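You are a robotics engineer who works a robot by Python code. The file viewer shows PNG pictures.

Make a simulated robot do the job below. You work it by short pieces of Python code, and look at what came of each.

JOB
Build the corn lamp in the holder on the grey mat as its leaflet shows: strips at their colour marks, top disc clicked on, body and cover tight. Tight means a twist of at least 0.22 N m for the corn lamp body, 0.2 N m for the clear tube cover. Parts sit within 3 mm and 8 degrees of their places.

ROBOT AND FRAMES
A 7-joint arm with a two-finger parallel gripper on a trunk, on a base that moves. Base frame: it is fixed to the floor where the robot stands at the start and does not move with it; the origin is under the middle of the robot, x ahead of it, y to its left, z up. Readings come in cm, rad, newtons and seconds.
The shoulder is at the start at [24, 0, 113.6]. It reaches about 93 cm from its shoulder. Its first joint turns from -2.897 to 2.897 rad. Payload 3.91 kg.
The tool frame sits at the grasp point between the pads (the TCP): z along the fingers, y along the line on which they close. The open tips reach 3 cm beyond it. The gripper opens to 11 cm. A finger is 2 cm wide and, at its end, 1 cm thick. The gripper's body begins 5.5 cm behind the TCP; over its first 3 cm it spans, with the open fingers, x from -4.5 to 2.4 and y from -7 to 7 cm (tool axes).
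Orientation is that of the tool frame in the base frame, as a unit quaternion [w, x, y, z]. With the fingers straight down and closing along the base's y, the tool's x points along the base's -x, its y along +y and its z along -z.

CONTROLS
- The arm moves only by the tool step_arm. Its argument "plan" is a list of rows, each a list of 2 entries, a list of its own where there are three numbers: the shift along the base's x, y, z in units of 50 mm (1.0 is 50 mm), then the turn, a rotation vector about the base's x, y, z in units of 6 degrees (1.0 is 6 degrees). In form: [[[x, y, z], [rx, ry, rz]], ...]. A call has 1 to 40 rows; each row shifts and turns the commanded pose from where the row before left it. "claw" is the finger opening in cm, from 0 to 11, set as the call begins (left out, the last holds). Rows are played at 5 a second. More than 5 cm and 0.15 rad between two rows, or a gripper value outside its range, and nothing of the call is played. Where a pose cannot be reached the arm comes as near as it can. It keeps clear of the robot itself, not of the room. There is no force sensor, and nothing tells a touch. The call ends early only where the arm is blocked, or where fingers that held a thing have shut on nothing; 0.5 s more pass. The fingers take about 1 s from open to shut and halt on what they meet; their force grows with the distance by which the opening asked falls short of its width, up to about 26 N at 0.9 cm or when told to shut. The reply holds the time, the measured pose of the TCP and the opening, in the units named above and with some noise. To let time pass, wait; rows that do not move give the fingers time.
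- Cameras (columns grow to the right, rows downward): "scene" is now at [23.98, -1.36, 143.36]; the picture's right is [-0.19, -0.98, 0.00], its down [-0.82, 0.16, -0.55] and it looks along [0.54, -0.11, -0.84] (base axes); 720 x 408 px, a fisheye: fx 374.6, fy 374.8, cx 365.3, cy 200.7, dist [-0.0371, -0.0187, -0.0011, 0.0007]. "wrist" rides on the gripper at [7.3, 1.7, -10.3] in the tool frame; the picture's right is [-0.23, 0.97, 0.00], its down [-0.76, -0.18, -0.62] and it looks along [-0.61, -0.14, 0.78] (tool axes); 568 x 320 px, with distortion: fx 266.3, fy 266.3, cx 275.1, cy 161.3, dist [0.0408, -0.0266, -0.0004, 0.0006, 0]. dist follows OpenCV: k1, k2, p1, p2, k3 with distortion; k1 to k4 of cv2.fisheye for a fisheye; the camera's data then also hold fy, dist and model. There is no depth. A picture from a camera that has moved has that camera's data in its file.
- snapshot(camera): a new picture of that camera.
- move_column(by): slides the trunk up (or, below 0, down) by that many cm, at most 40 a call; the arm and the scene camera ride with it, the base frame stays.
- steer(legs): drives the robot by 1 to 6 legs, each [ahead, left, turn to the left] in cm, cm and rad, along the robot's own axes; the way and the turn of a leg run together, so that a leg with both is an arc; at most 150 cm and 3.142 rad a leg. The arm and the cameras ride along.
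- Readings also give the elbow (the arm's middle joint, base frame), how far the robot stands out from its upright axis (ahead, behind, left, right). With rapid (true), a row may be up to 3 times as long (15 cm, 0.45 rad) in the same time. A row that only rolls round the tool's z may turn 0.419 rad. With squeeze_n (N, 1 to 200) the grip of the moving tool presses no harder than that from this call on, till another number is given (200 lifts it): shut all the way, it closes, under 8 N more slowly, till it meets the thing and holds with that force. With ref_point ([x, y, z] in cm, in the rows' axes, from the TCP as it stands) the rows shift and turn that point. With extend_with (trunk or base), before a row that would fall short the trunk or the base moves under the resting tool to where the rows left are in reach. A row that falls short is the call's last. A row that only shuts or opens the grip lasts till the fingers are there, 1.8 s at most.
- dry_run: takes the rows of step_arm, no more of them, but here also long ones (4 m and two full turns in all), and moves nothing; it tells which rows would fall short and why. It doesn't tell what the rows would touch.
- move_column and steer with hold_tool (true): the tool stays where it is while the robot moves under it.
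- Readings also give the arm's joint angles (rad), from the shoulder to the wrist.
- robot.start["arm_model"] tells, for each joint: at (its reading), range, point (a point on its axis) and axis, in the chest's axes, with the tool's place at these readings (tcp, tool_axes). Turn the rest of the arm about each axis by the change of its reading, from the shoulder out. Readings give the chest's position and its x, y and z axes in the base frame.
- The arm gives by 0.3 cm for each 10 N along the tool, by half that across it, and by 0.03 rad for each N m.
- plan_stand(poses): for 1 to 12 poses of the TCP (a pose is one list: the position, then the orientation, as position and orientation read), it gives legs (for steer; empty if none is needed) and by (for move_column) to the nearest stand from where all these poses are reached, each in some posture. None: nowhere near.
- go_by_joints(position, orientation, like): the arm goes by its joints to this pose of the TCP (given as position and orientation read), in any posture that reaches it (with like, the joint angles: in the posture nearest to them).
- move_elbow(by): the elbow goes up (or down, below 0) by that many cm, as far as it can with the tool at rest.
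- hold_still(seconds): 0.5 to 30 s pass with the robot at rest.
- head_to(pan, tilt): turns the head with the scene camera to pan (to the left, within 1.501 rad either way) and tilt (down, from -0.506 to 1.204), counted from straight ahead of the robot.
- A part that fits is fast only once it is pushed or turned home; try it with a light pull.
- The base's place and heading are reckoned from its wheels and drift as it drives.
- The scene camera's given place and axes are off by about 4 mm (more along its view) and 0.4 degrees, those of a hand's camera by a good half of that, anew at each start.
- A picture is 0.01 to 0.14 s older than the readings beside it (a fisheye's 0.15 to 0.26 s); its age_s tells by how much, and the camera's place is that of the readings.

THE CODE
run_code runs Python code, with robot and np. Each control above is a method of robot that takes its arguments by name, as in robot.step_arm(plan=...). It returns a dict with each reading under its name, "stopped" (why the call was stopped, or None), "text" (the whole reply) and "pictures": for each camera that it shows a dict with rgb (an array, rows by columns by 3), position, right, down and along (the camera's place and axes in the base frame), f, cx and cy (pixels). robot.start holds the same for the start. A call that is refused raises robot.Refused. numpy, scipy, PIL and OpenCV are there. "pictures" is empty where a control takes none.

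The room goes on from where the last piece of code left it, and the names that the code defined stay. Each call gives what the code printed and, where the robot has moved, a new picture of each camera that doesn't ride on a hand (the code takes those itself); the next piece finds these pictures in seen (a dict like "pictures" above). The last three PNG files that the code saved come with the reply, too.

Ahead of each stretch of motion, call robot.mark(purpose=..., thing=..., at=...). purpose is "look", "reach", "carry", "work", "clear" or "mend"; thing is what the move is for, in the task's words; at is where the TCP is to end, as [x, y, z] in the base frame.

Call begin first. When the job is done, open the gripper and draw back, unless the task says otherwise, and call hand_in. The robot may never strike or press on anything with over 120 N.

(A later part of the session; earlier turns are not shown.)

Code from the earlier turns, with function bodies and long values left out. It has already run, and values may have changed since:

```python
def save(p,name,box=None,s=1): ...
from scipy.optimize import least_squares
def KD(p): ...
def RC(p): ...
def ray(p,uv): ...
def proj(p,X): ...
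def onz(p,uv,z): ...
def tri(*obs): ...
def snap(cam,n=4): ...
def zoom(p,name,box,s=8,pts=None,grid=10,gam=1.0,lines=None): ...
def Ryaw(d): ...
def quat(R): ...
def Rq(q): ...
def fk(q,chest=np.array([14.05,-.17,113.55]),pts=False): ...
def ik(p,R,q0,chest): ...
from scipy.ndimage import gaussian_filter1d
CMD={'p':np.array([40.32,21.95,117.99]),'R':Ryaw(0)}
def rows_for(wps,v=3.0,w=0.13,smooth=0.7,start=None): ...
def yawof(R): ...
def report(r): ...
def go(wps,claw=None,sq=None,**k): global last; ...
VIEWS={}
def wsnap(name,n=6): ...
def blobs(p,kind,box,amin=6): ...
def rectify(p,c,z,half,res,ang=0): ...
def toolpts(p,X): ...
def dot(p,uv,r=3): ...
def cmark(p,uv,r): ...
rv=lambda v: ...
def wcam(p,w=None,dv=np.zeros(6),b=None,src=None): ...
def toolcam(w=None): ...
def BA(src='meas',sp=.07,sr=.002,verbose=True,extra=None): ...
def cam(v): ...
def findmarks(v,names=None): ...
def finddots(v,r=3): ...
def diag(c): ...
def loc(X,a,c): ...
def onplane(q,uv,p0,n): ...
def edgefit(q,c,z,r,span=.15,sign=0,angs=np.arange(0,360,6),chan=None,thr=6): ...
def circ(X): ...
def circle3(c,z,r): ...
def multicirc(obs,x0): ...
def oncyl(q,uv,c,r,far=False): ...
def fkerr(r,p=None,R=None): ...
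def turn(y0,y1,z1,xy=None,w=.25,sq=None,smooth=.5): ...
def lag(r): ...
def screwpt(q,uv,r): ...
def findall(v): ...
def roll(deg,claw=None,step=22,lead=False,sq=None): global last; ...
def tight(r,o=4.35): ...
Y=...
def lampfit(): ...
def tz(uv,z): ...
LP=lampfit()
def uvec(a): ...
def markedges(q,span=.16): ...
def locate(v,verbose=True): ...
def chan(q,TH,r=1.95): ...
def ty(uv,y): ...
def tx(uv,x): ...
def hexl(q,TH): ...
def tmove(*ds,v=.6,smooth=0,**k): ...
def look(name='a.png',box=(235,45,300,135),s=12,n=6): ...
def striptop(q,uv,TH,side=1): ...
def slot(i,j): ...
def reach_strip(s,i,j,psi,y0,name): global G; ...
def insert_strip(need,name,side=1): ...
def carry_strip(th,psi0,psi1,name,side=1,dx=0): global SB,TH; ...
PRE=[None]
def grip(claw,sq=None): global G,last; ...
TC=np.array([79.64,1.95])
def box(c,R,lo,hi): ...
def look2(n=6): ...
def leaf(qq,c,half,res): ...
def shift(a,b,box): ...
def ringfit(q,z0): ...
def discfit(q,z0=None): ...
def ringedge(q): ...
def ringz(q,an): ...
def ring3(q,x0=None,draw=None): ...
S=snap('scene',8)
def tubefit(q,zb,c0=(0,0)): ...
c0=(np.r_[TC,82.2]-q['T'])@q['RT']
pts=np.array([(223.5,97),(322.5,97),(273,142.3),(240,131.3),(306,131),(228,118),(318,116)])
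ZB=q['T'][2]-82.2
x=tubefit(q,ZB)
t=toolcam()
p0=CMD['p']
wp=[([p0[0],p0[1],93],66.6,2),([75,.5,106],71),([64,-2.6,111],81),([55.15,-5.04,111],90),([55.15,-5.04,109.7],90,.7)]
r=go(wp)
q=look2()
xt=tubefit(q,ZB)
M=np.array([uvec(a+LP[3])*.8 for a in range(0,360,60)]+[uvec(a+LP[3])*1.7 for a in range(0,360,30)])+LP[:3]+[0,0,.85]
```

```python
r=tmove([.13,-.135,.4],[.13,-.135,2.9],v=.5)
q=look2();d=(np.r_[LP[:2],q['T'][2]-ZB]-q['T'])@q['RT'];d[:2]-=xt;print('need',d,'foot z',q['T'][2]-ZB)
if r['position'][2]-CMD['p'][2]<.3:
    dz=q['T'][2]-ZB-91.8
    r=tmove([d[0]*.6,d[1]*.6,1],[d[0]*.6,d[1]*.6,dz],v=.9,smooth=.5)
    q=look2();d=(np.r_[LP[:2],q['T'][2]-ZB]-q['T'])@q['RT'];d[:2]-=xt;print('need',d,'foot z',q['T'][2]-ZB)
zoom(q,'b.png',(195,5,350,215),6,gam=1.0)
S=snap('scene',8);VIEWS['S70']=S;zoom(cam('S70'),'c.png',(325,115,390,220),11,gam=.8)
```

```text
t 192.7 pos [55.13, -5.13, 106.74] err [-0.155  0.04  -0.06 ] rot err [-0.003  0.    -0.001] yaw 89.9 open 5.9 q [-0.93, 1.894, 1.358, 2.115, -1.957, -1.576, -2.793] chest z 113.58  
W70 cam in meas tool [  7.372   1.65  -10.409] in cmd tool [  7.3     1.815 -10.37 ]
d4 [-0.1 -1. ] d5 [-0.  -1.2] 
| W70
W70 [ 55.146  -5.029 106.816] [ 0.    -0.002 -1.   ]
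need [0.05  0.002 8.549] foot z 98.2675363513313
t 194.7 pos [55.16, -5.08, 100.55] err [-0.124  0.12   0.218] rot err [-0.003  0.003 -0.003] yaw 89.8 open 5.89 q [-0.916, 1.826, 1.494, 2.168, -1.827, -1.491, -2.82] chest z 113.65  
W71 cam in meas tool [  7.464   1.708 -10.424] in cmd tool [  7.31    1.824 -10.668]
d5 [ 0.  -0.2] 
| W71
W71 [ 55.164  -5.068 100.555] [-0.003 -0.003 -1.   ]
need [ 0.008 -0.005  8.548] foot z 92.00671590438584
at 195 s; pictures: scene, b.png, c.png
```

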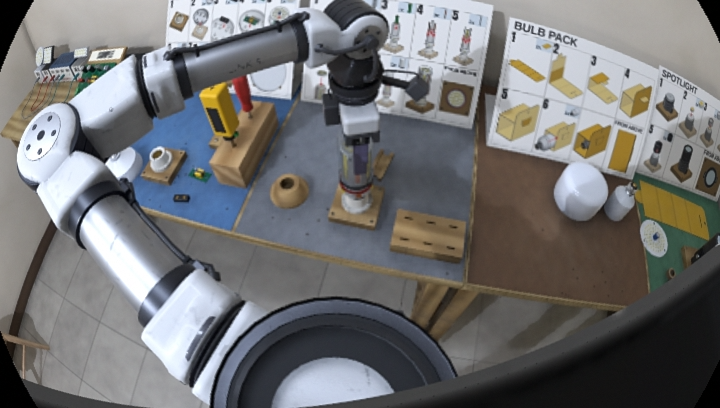

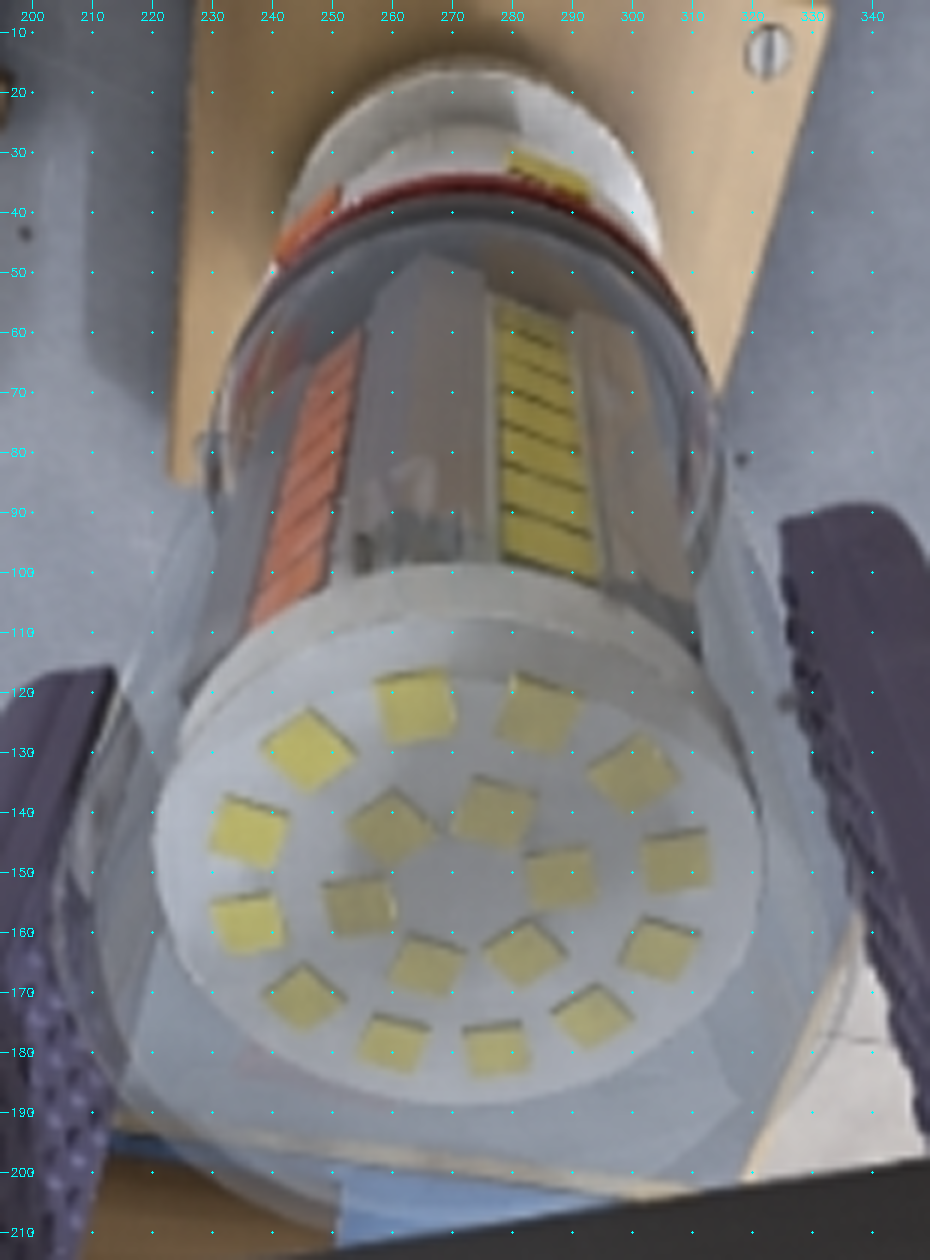

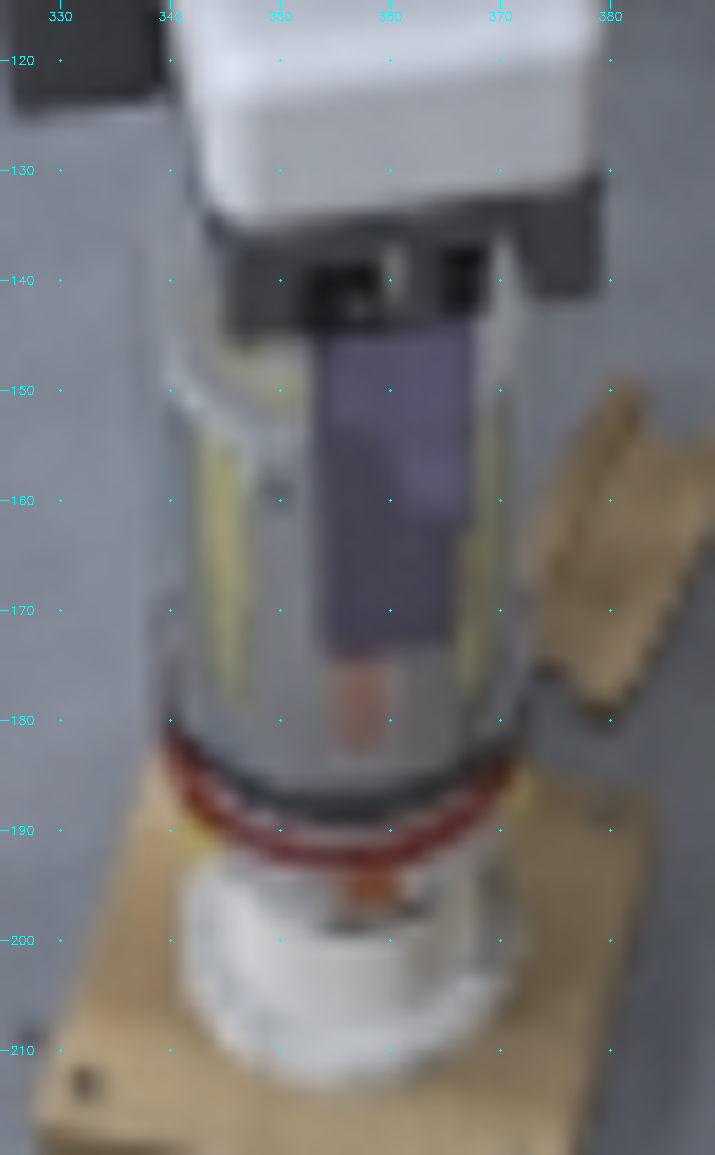

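```python
def ledfit(q):
    t=toolcam();g=q['rgb'].astype(float);g=gaussian_filter1d(gaussian_filter1d((g[...,0]+g[...,1])/2-g[...,2],.7,0),.7,1)
    Mt=(M-q['T'])@q['RT'];c=Mt.mean(0);x=np.r_[c,0];Y_,X_=np.mgrid[:g.shape[0],:g.shape[1]]
    P_=lambda x:proj(t,(Mt-c)@rv([0,0,x[3]]).T+x[:3])
    for it in range(4):
        pr=P_(x);uv=[]
        for u,v in pr:
            k=np.hypot(X_-u,(Y_-v)*1.25)<8.3;w=g[k];lo,hi=np.percentile(w,[10,80]);w=np.clip((w-lo)/(hi-lo)-.3,0,.4);uv.append([(w*X_[k]).sum()/w.sum(),(w*Y_[k]).sum()/w.sum()])
        s=least_squares(lambda x:(P_(x)-uv).ravel(),x,loss='soft_l1',f_scale=.3);x=s.x
    print('lamp top in tool',x[:3],'TCP z %.2f'%(LP[2]+.85+x[2]),'turn %.1f'%np.degrees(x[3]),np.median(abs(s.fun)).round(2));return x
ledfit(q)
OFF=np.array([.11,-.07])
def cturn(deg,dz,w=.145,smooth=.4):
    global Y
    n=int(np.ceil(abs(deg)/30));z=CMD['p'][2];wp=[]
    for i in range(1,n+1):
        y=Y-deg*i/n;wp.append((np.r_[LP[:2]+OFF-Ryaw(y)[:2,:2]@xt,z-dz*i/n],y))
    Y-=deg;r=go(wp,w=w,smooth=smooth);print(Y,'lag',np.array(lag(r)));return r
Y=90
robot.mark(purpose='work',thing='clear tube cover',at=[55.15,-5.02,99.8])
r=cturn(180,.22)
q=look2();ledfit(q);tubefit(q,ZB);zoom(q,'b.png',(195,5,350,215),6,gam=1.0)
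```

```text
lamp top in tool [-0.077  0.008 -0.028] TCP z 100.48 turn 0.4 0.07
t 199.7 pos [55.08, -4.95, 100.33] err [-0.188  0.07   0.218] rot err [ 0.    -0.003  0.003] yaw -89.8 open 5.89 q [-0.892, 1.606, 1.384, 2.173, -1.705, -1.705, 0.276] chest z 113.68  
-90 lag [0.003 0.002]
W72 cam in meas tool [  7.225   1.7   -10.325] in cmd tool [  7.3     1.462 -10.548]
d5 [-0.5  0.4] scrFL [-0.5  0.1] 
scrFL [-0.3  0.2] | W72
W72 [ 55.102  -4.933 100.359] [ 0.003  0.    -1.   ]
lamp top in tool [-0.069  0.011 -0.178] TCP z 100.33 turn 0.4 0.05
tube foot in tool [0.135 0.012] 29 [0.343 0.061 2.789]
at 200 s; pictures: scene, b.png
```

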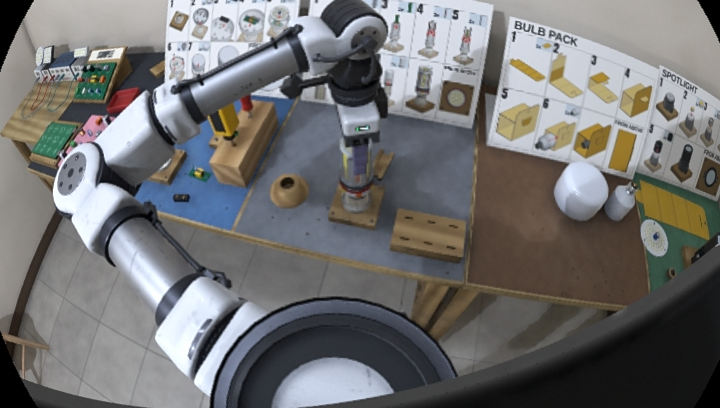

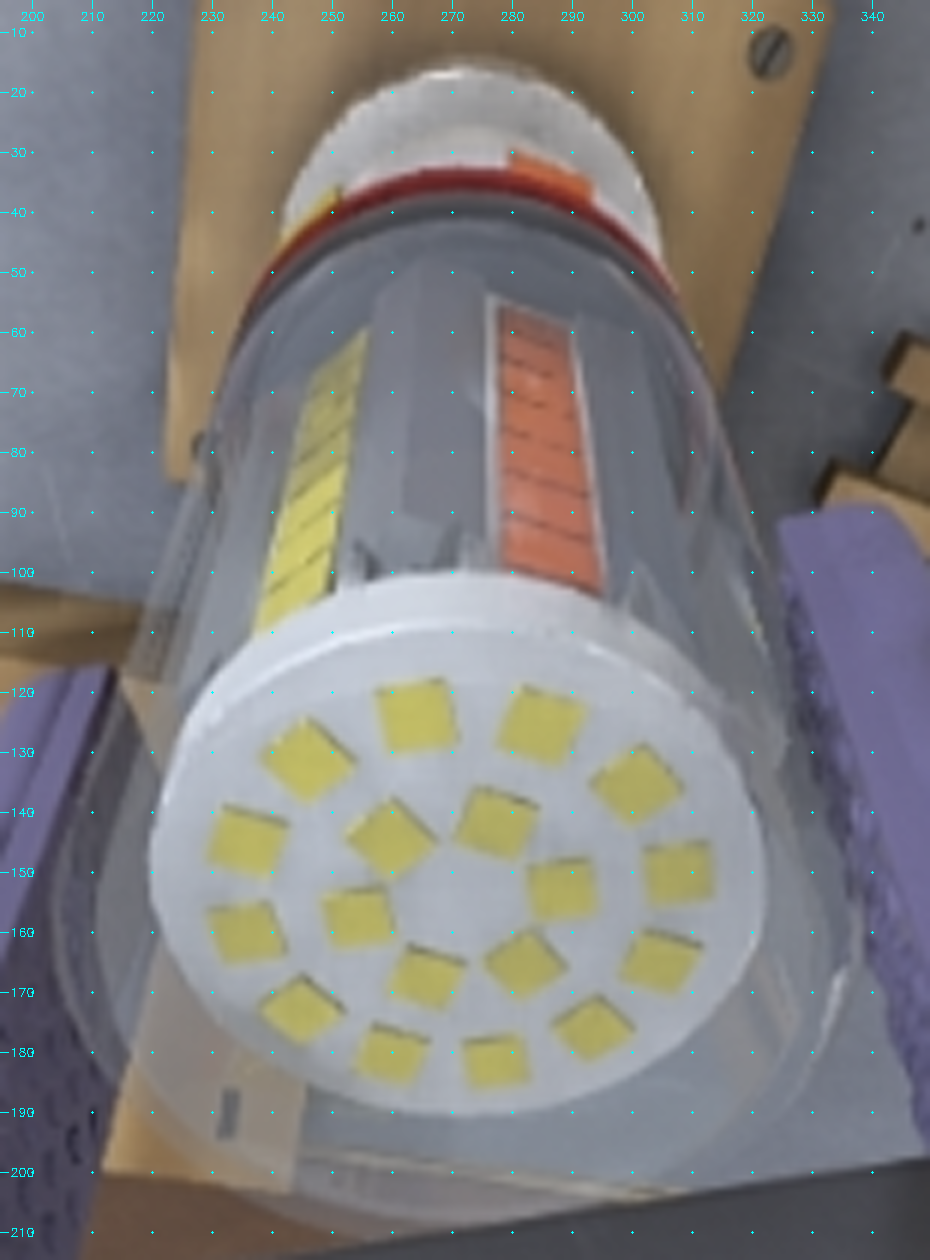

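```python
OFF=np.array([.09,-.06])
r=cturn(148,.05)
q=look2();ledfit(q);zoom(q,'b.png',(195,5,350,215),5,gam=1.0)
```

```text
t 203.8 pos [55.24, -5.06, 100.27] err [-0.036  0.092  0.208] rot err [-0.002  0.001  0.002] yaw 122.1 open 5.89 q [-0.887, 1.595, 1.381, 2.169, -1.7, -1.712, 2.859] chest z 113.67  
-238 lag [0.002 0.001]
W73 cam in meas tool [  7.39    1.803 -10.27 ] in cmd tool [  7.286   1.753 -10.488]
d7 [-0.5 -0. ] 
scrFL [-0.6  0.1] scrNR [-0.4 -0.1] | W73
W73 [ 55.197  -5.068 100.248] [-0.001 -0.002 -1.   ]
lamp top in tool [-0.07   0.009 -0.306] TCP z 100.20 turn 0.3 0.02
at 204 s; pictures: scene, b.png
```

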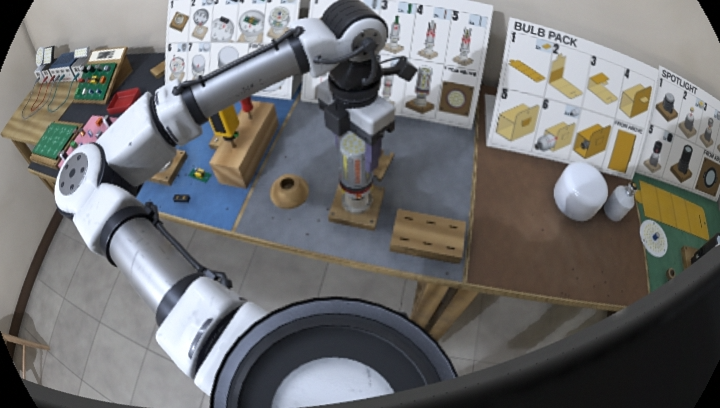

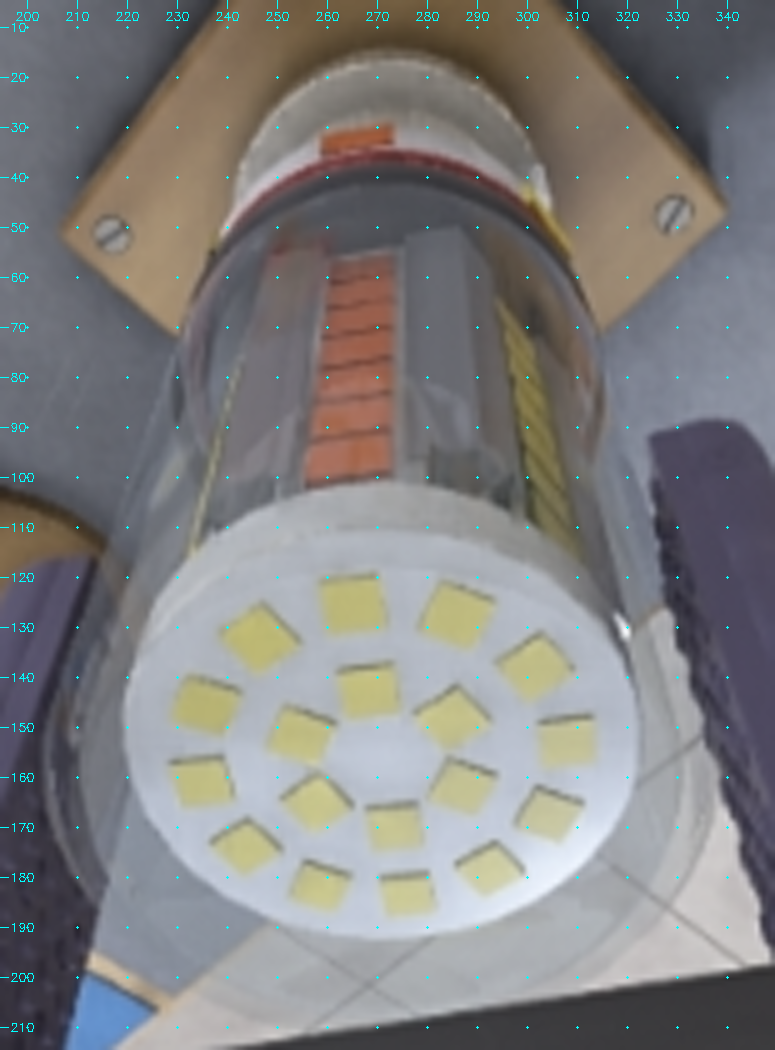

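```python
def regrip(deg,sq):
    global Y,xt
    r=roll(deg,claw=7.6,lead=True,sq=200);Y+=deg
    q=look2();x=ledfit(q);print('free lag',np.array(lag(r)))
    PRE[0]=[x[0],x[1],0];r=grip(0,sq)
    if r['opening']>5.97:r=robot.hold_still(seconds=.5)
    q=look2();x=ledfit(q);xt=x[:2];return x
x=regrip(328,16);z0=x[2]
for i in range(3):
    r=cturn(109,.09);q=look2();x=ledfit(q);print('sank',z0-x[2]);sank=z0-x[2];z0=x[2]
    if sank<.06 or np.mean(lag(r))>.012 or r['stopped']:break
zoom(q,'b.png',(195,5,350,215),5,gam=1.0)
```

```text
t 208.1 pos [55.04, -5.18, 100.09] err [-0.236 -0.028  0.028] rot err [ 0.001  0.001 -0.   ] yaw 90.0 open 7.59 q [-0.918, 1.89, 1.538, 2.173, -1.857, -1.421, -2.81] chest z 113.71  
W74 cam in meas tool [  7.395   1.755 -10.288] in cmd tool [  7.438   1.976 -10.308]
d4 [-0.3 -0.6] d5 [-0.6 -0.6] d7 [-1.  -1.3] 
| W74
W74 [ 54.996  -5.106 100.118] [-0.001  0.002 -1.   ]
lamp top in tool [-0.083 -0.068 -0.47 ] TCP z 100.04 turn 0.3 0.07
free lag [-0.     0.001]
t 209.1 pos [55.08, -5.17, 100.06] err [-0.264 -0.101 -0.002] rot err [ 0.001  0.001 -0.   ] yaw 90.0 open 5.85 q [-0.92, 1.888, 1.539, 2.169, -1.857, -1.421, -2.805] chest z 113.71  
W75 cam in meas tool [  7.275   1.655 -10.288] in cmd tool [  7.391   1.904 -10.278]
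d5 [-0.4 -1.4] 
scrNR [ 0.3 -2.4] | W75
W75 [ 55.121  -5.012 100.051] [-0.001  0.002 -1.   ]
lamp top in tool [-0.002  0.017 -0.468] TCP z 100.04 turn 0.3 0.11
t 212.4 pos [55.14, -5.1, 100.03] err [-0.094 -0.     0.058] rot err [ 0.002 -0.    -0.008] yaw -19.5 open 5.88 q [-0.906, 1.709, 1.447, 2.175, -1.752, -1.597, -0.941] chest z 113.66  
-19 lag [-0.008 -0.007]
W76 cam in meas tool [  7.443   1.656 -10.294] in cmd tool [  7.515   1.664 -10.358]
d7 [-1.1  0.5] d8 [-0.9  0.5] scrNR [-1.2  0.6] 
scrNR [-1.1  0.2] | W76
W76 [ 55.172  -5.01  100.015] [ 0.     0.002 -1.   ]
lamp top in tool [ 0.007  0.021 -0.558] TCP z 99.95 turn 0.4 0.04
sank 0.09046799526374233
t 215.6 pos [55.08, -5.01, 99.82] err [-0.15   0.063 -0.062] rot err [-0.002 -0.001 -0.004] yaw -128.2 open 5.88 q [-0.892, 1.588, 1.389, 2.176, -1.688, -1.707, 0.944] chest z 113.66  
-128 lag [-0.004 -0.003]
W77 cam in meas tool [  7.353   1.936 -10.403] in cmd tool [  7.313   1.786 -10.338]
d6 [-0.4  0.2] scrFR [-1.   0.2] scrNL [-0.3 -0.1] 
scrFR [-0.6  0.4] scrNL [-0.4  0.2] | W77
W77 [55.127 -5.027 99.824] [ 0.001 -0.002 -1.   ]
lamp top in tool [ 0.     0.008 -0.647] TCP z 99.86 turn 0.3 0.08
sank 0.08856798707586355
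t 218.9 pos [55.14, -5.06, 99.88] err [-0.117  0.018  0.088] rot err [-0.002  0.001 -0.008] yaw 122.5 open 5.88 q [-0.883, 1.564, 1.379, 2.173, -1.677, -1.735, 2.848] chest z 113.62  
-237 lag [-0.008 -0.01 ]
W78 cam in meas tool [  7.359   1.809 -10.29 ] in cmd tool [  7.255   1.942 -10.388]
d7 [-0.8 -0.5] 
scrFL [-0.3 -0.5] scrNR [ 0.3 -0.6] | W78
W78 [55.114 -4.991 99.803] [-0.001 -0.002 -1.   ]
lamp top in tool [-0.014  0.    -0.723] TCP z 99.79 turn 0.3 0.06
sank 0.07592665972600265
at 219 s; pictures: scene, b.png
```

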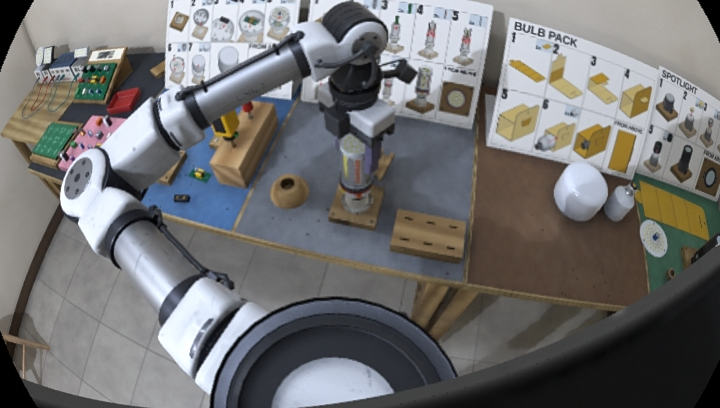

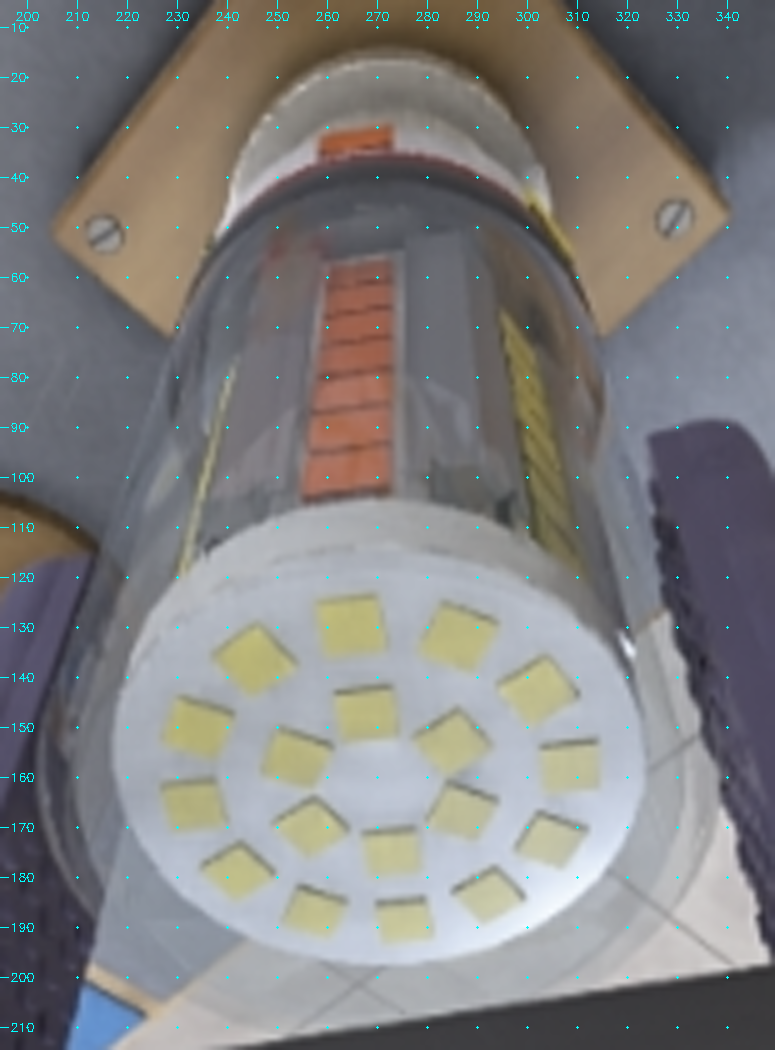

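```python
x=regrip(200,16);z0=x[2]
for a in(70,45,45,40):
    r=cturn(a,a/360*.2,smooth=0);q=look2();x=ledfit(q);print('sank',z0-x[2]);sank=z0-x[2];z0=x[2]
    if sank<a/360*.1 or np.mean(lag(r))>.012 or r['stopped']:break
zoom(q,'b.png',(195,5,350,215),5,gam=1.0);Wt=q;rt_=r
```

```text
t 222.3 pos [55.2, -5.14, 99.69] err [-0.057 -0.062 -0.102] rot err [ 0.003 -0.005 -0.006] yaw -37.3 open 7.56 q [-0.911, 1.775, 1.491, 2.176, -1.78, -1.52, -0.62] chest z 113.62  
W79 cam in meas tool [  7.259   1.589 -10.41 ] in cmd tool [  7.284   1.496 -10.298]
d7 [ 0.3 -0.4] scrNR [ 0.3 -0.1] d9 [-0.3 -0.4] 
scrFL [ 0.3 -0.3] scrNR [ 0.2 -0.6] | W79
W79 [55.208 -5.182 99.68 ] [ 0.005  0.003 -1.   ]
lamp top in tool [ 0.134  0.103 -0.828] TCP z 99.68 turn 0.3 0.04
free lag [-0.006 -0.002]
t 223.4 pos [55.07, -4.94, 99.72] err [-0.142 -0.025 -0.072] rot err [ 0.001 -0.003 -0.006] yaw -37.3 open 5.89 q [-0.916, 1.775, 1.489, 2.182, -1.78, -1.522, -0.616] chest z 113.62  
W80 cam in meas tool [  7.19    1.537 -10.405] in cmd tool [  7.292   1.448 -10.328]
d7 [ 0.2 -1.3] scrFL [-0.6 -1.2] scrNR [-0.5 -1. ] d9 [-1.7 -0.9] 
scrNR [-0.7 -1.2] | W80
W80 [55.165 -5.    99.673] [ 0.003  0.002 -1.   ]
lamp top in tool [-0.036  0.015 -0.826] TCP z 99.68 turn 0.4 0.05
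t 225.6 pos [54.96, -5.05, 99.71] err [-0.277 -0.003 -0.044] rot err [ 0.001 -0.002  0.017] yaw -106.0 open 5.89 q [-0.906, 1.691, 1.449, 2.176, -1.74, -1.602, 0.569] chest z 113.58  
-107 lag [0.017 0.019]
W81 cam in meas tool [  7.314   1.768 -10.316] in cmd tool [  7.242   1.365 -10.286]
d6 [-1.7  0.3] 
| W81
W81 [55.091 -5.101 99.68 ] [ 0.002  0.001 -1.   ]
lamp top in tool [ 0.081  0.01  -0.897] TCP z 99.61 turn 0.5 0.08
sank 0.07085448130796734
at 226 s; pictures: scene, b.png
```

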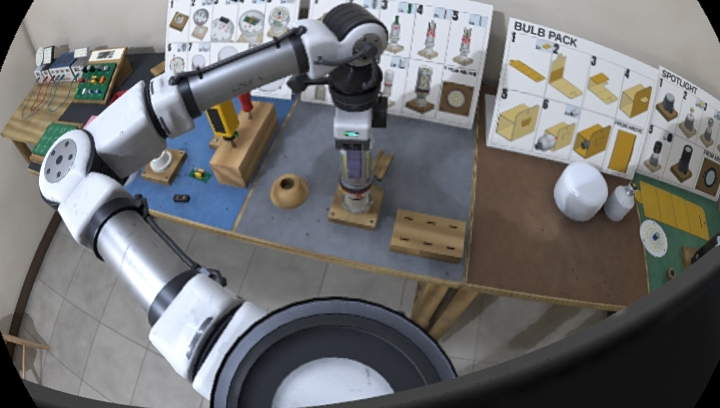

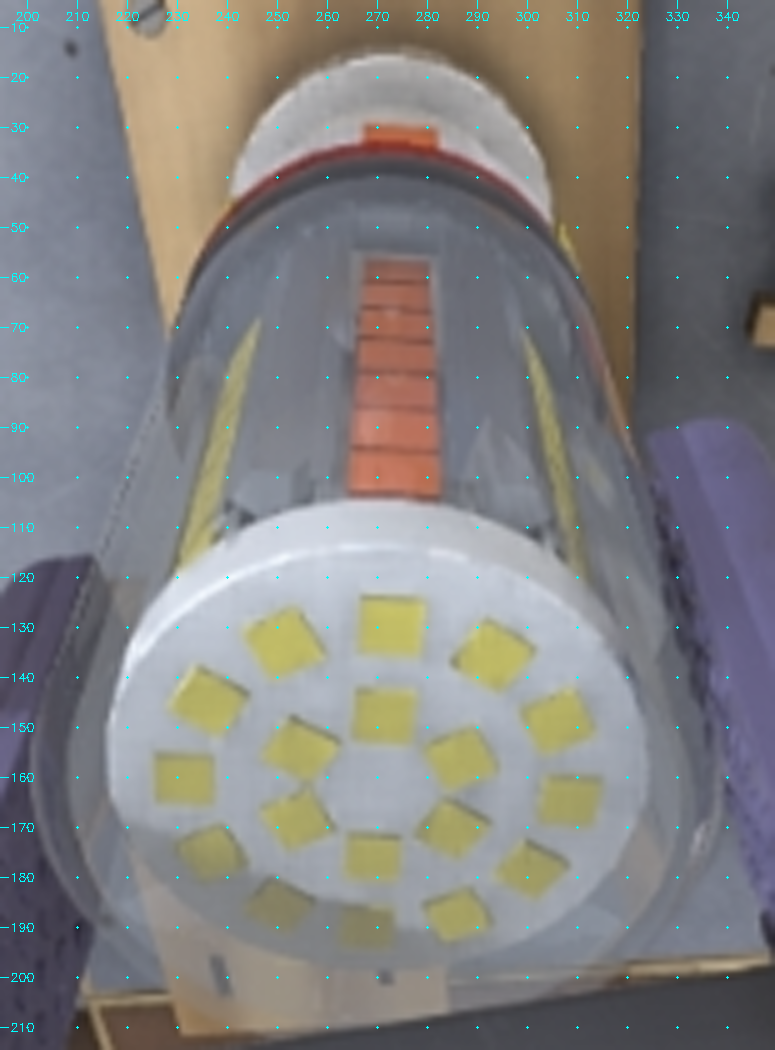

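```python
robot.mark(purpose='clear',thing='clear tube cover',at=[52,2,114])
r=grip(8.5,200);print('lag after release',lag(r))
q=look2();x=ledfit(q);zoom(q,'a.png',(195,5,350,215),5)
r=go([([55.2,-5.03,107],Y),([52,2,114],Y)])
q=look2();save(q,'b.png',None,2.5)
S=snap('scene',10);VIEWS['SF']=S;qs=cam('SF');zoom(qs,'c.png',(255,100,475,270),6,gam=.85,grid=0)
```

```text
t 226.3 pos [54.97, -5.04, 99.71] err [-0.267  0.007 -0.044] rot err [ 0.001 -0.002  0.003] yaw -106.8 open 8.49 q [-0.906, 1.691, 1.447, 2.176, -1.738, -1.604, 0.583] chest z 113.58  
lag after release (np.float64(0.002911945992166819), np.float64(0.004518885279870385))
W82 cam in meas tool [  7.109   1.941 -10.316] in cmd tool [  7.026   1.65  -10.286]
d6 [-1.7  0.7] 
scrNL [-2.   0.6] | W82
W82 [55.121 -5.082 99.679] [ 0.002  0.001 -1.   ]
lamp top in tool [ 0.074  0.002 -0.902] TCP z 99.61 turn 0.4 0.06
t 228.3 pos [51.97, 2.1, 113.91] err [-0.03  0.1  -0.09] rot err [ 0.001 -0.004 -0.001] yaw -107.1 open 8.49 q [-1.14, 1.864, 1.115, 2.136, -2.07, -1.773, 0.752] chest z 113.61  
W83 cam in meas tool [  7.32    1.836 -10.358] in cmd tool [  7.384   1.748 -10.29 ]
d6 [ 0.4 -1.6] d8 [ 0.4 -1.8] scrFL [ 0.5 -1.7] scrNL [ 0.6 -1.8] scrNR [ 0.5 -1.2] d9 [ 0.2 -1. ] 
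scrFL [ 0.7 -1.8] scrNL [ 0.3 -1.7] | W83
W83 [ 51.845   1.967 113.939] [ 0.004  0.    -1.   ]
at 228 s; pictures: scene, a.png, b.png, c.png
```

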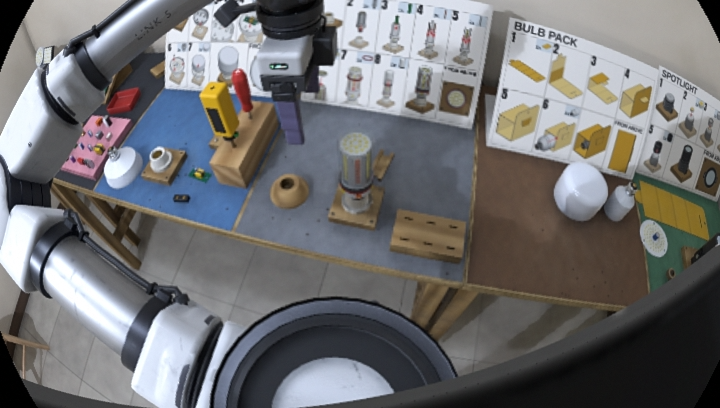

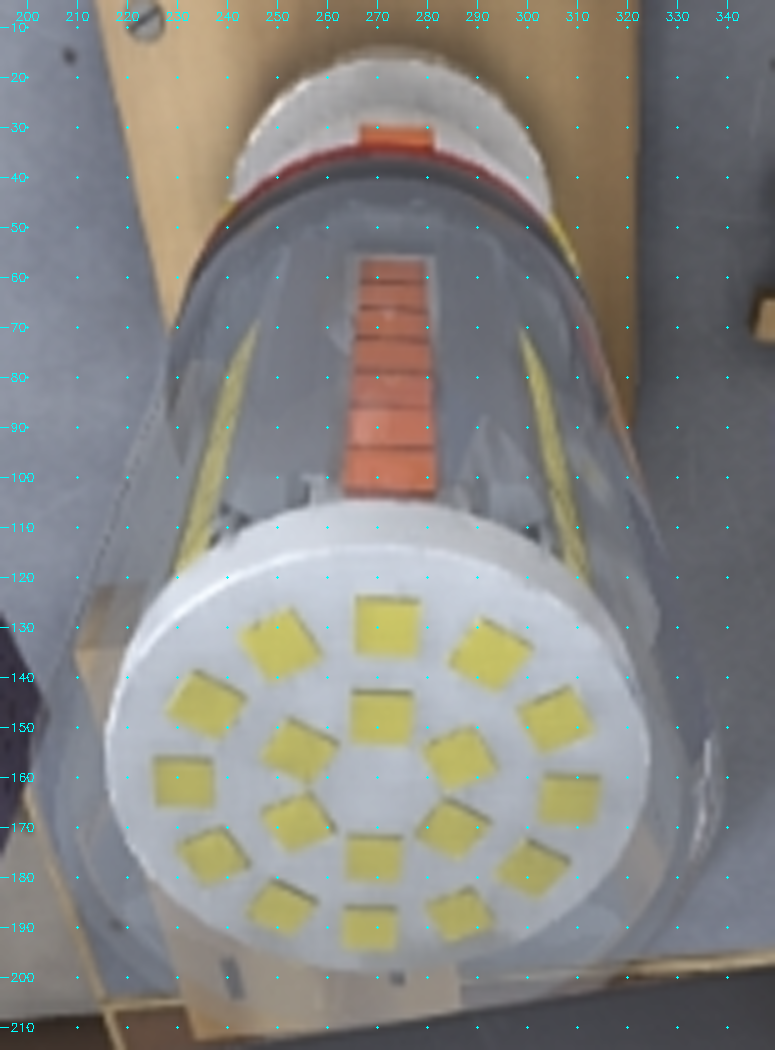

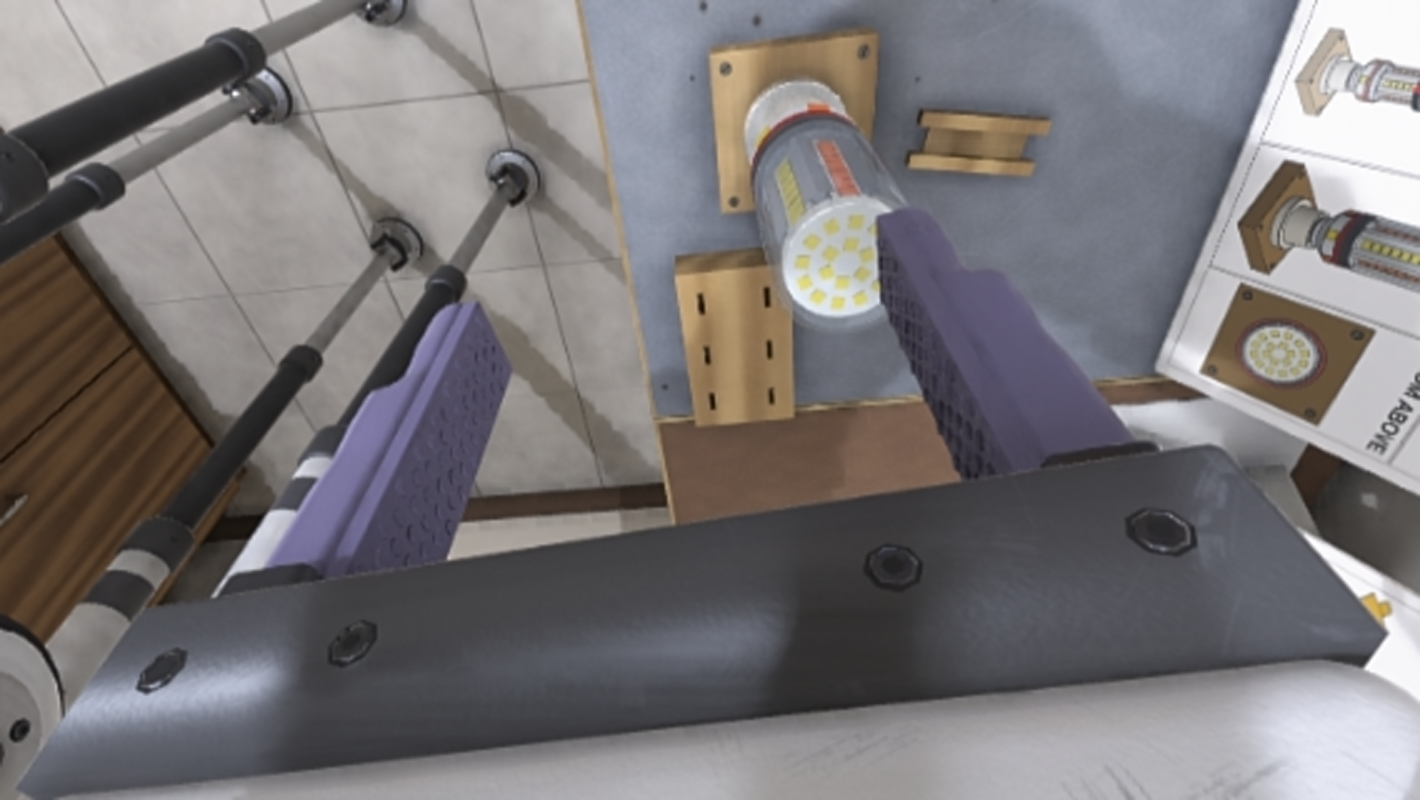

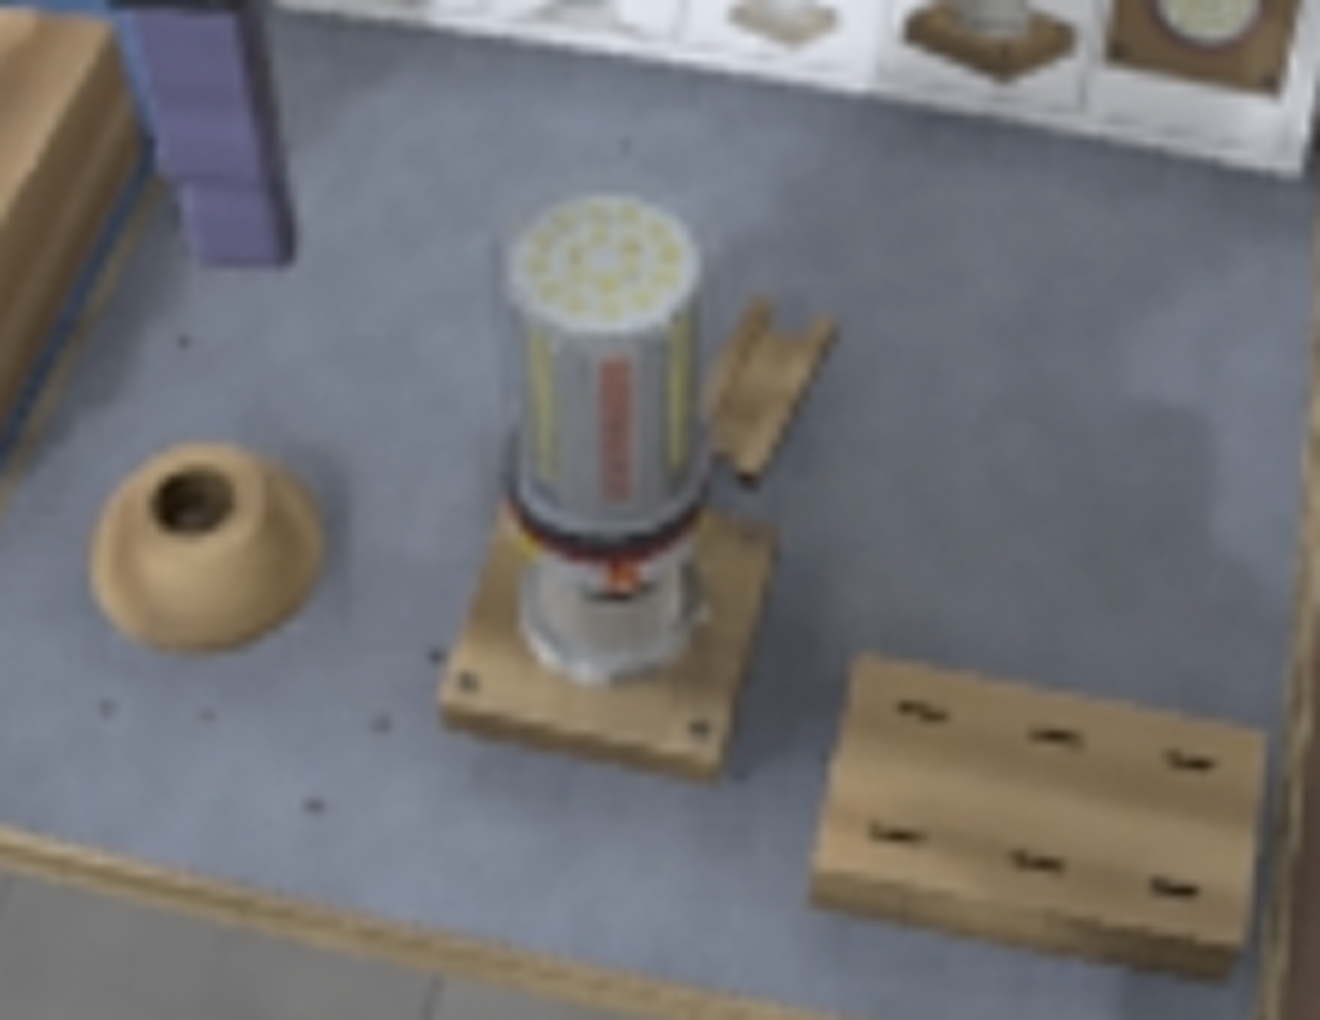

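Request:
hand_in()

```text
Handed in.
```

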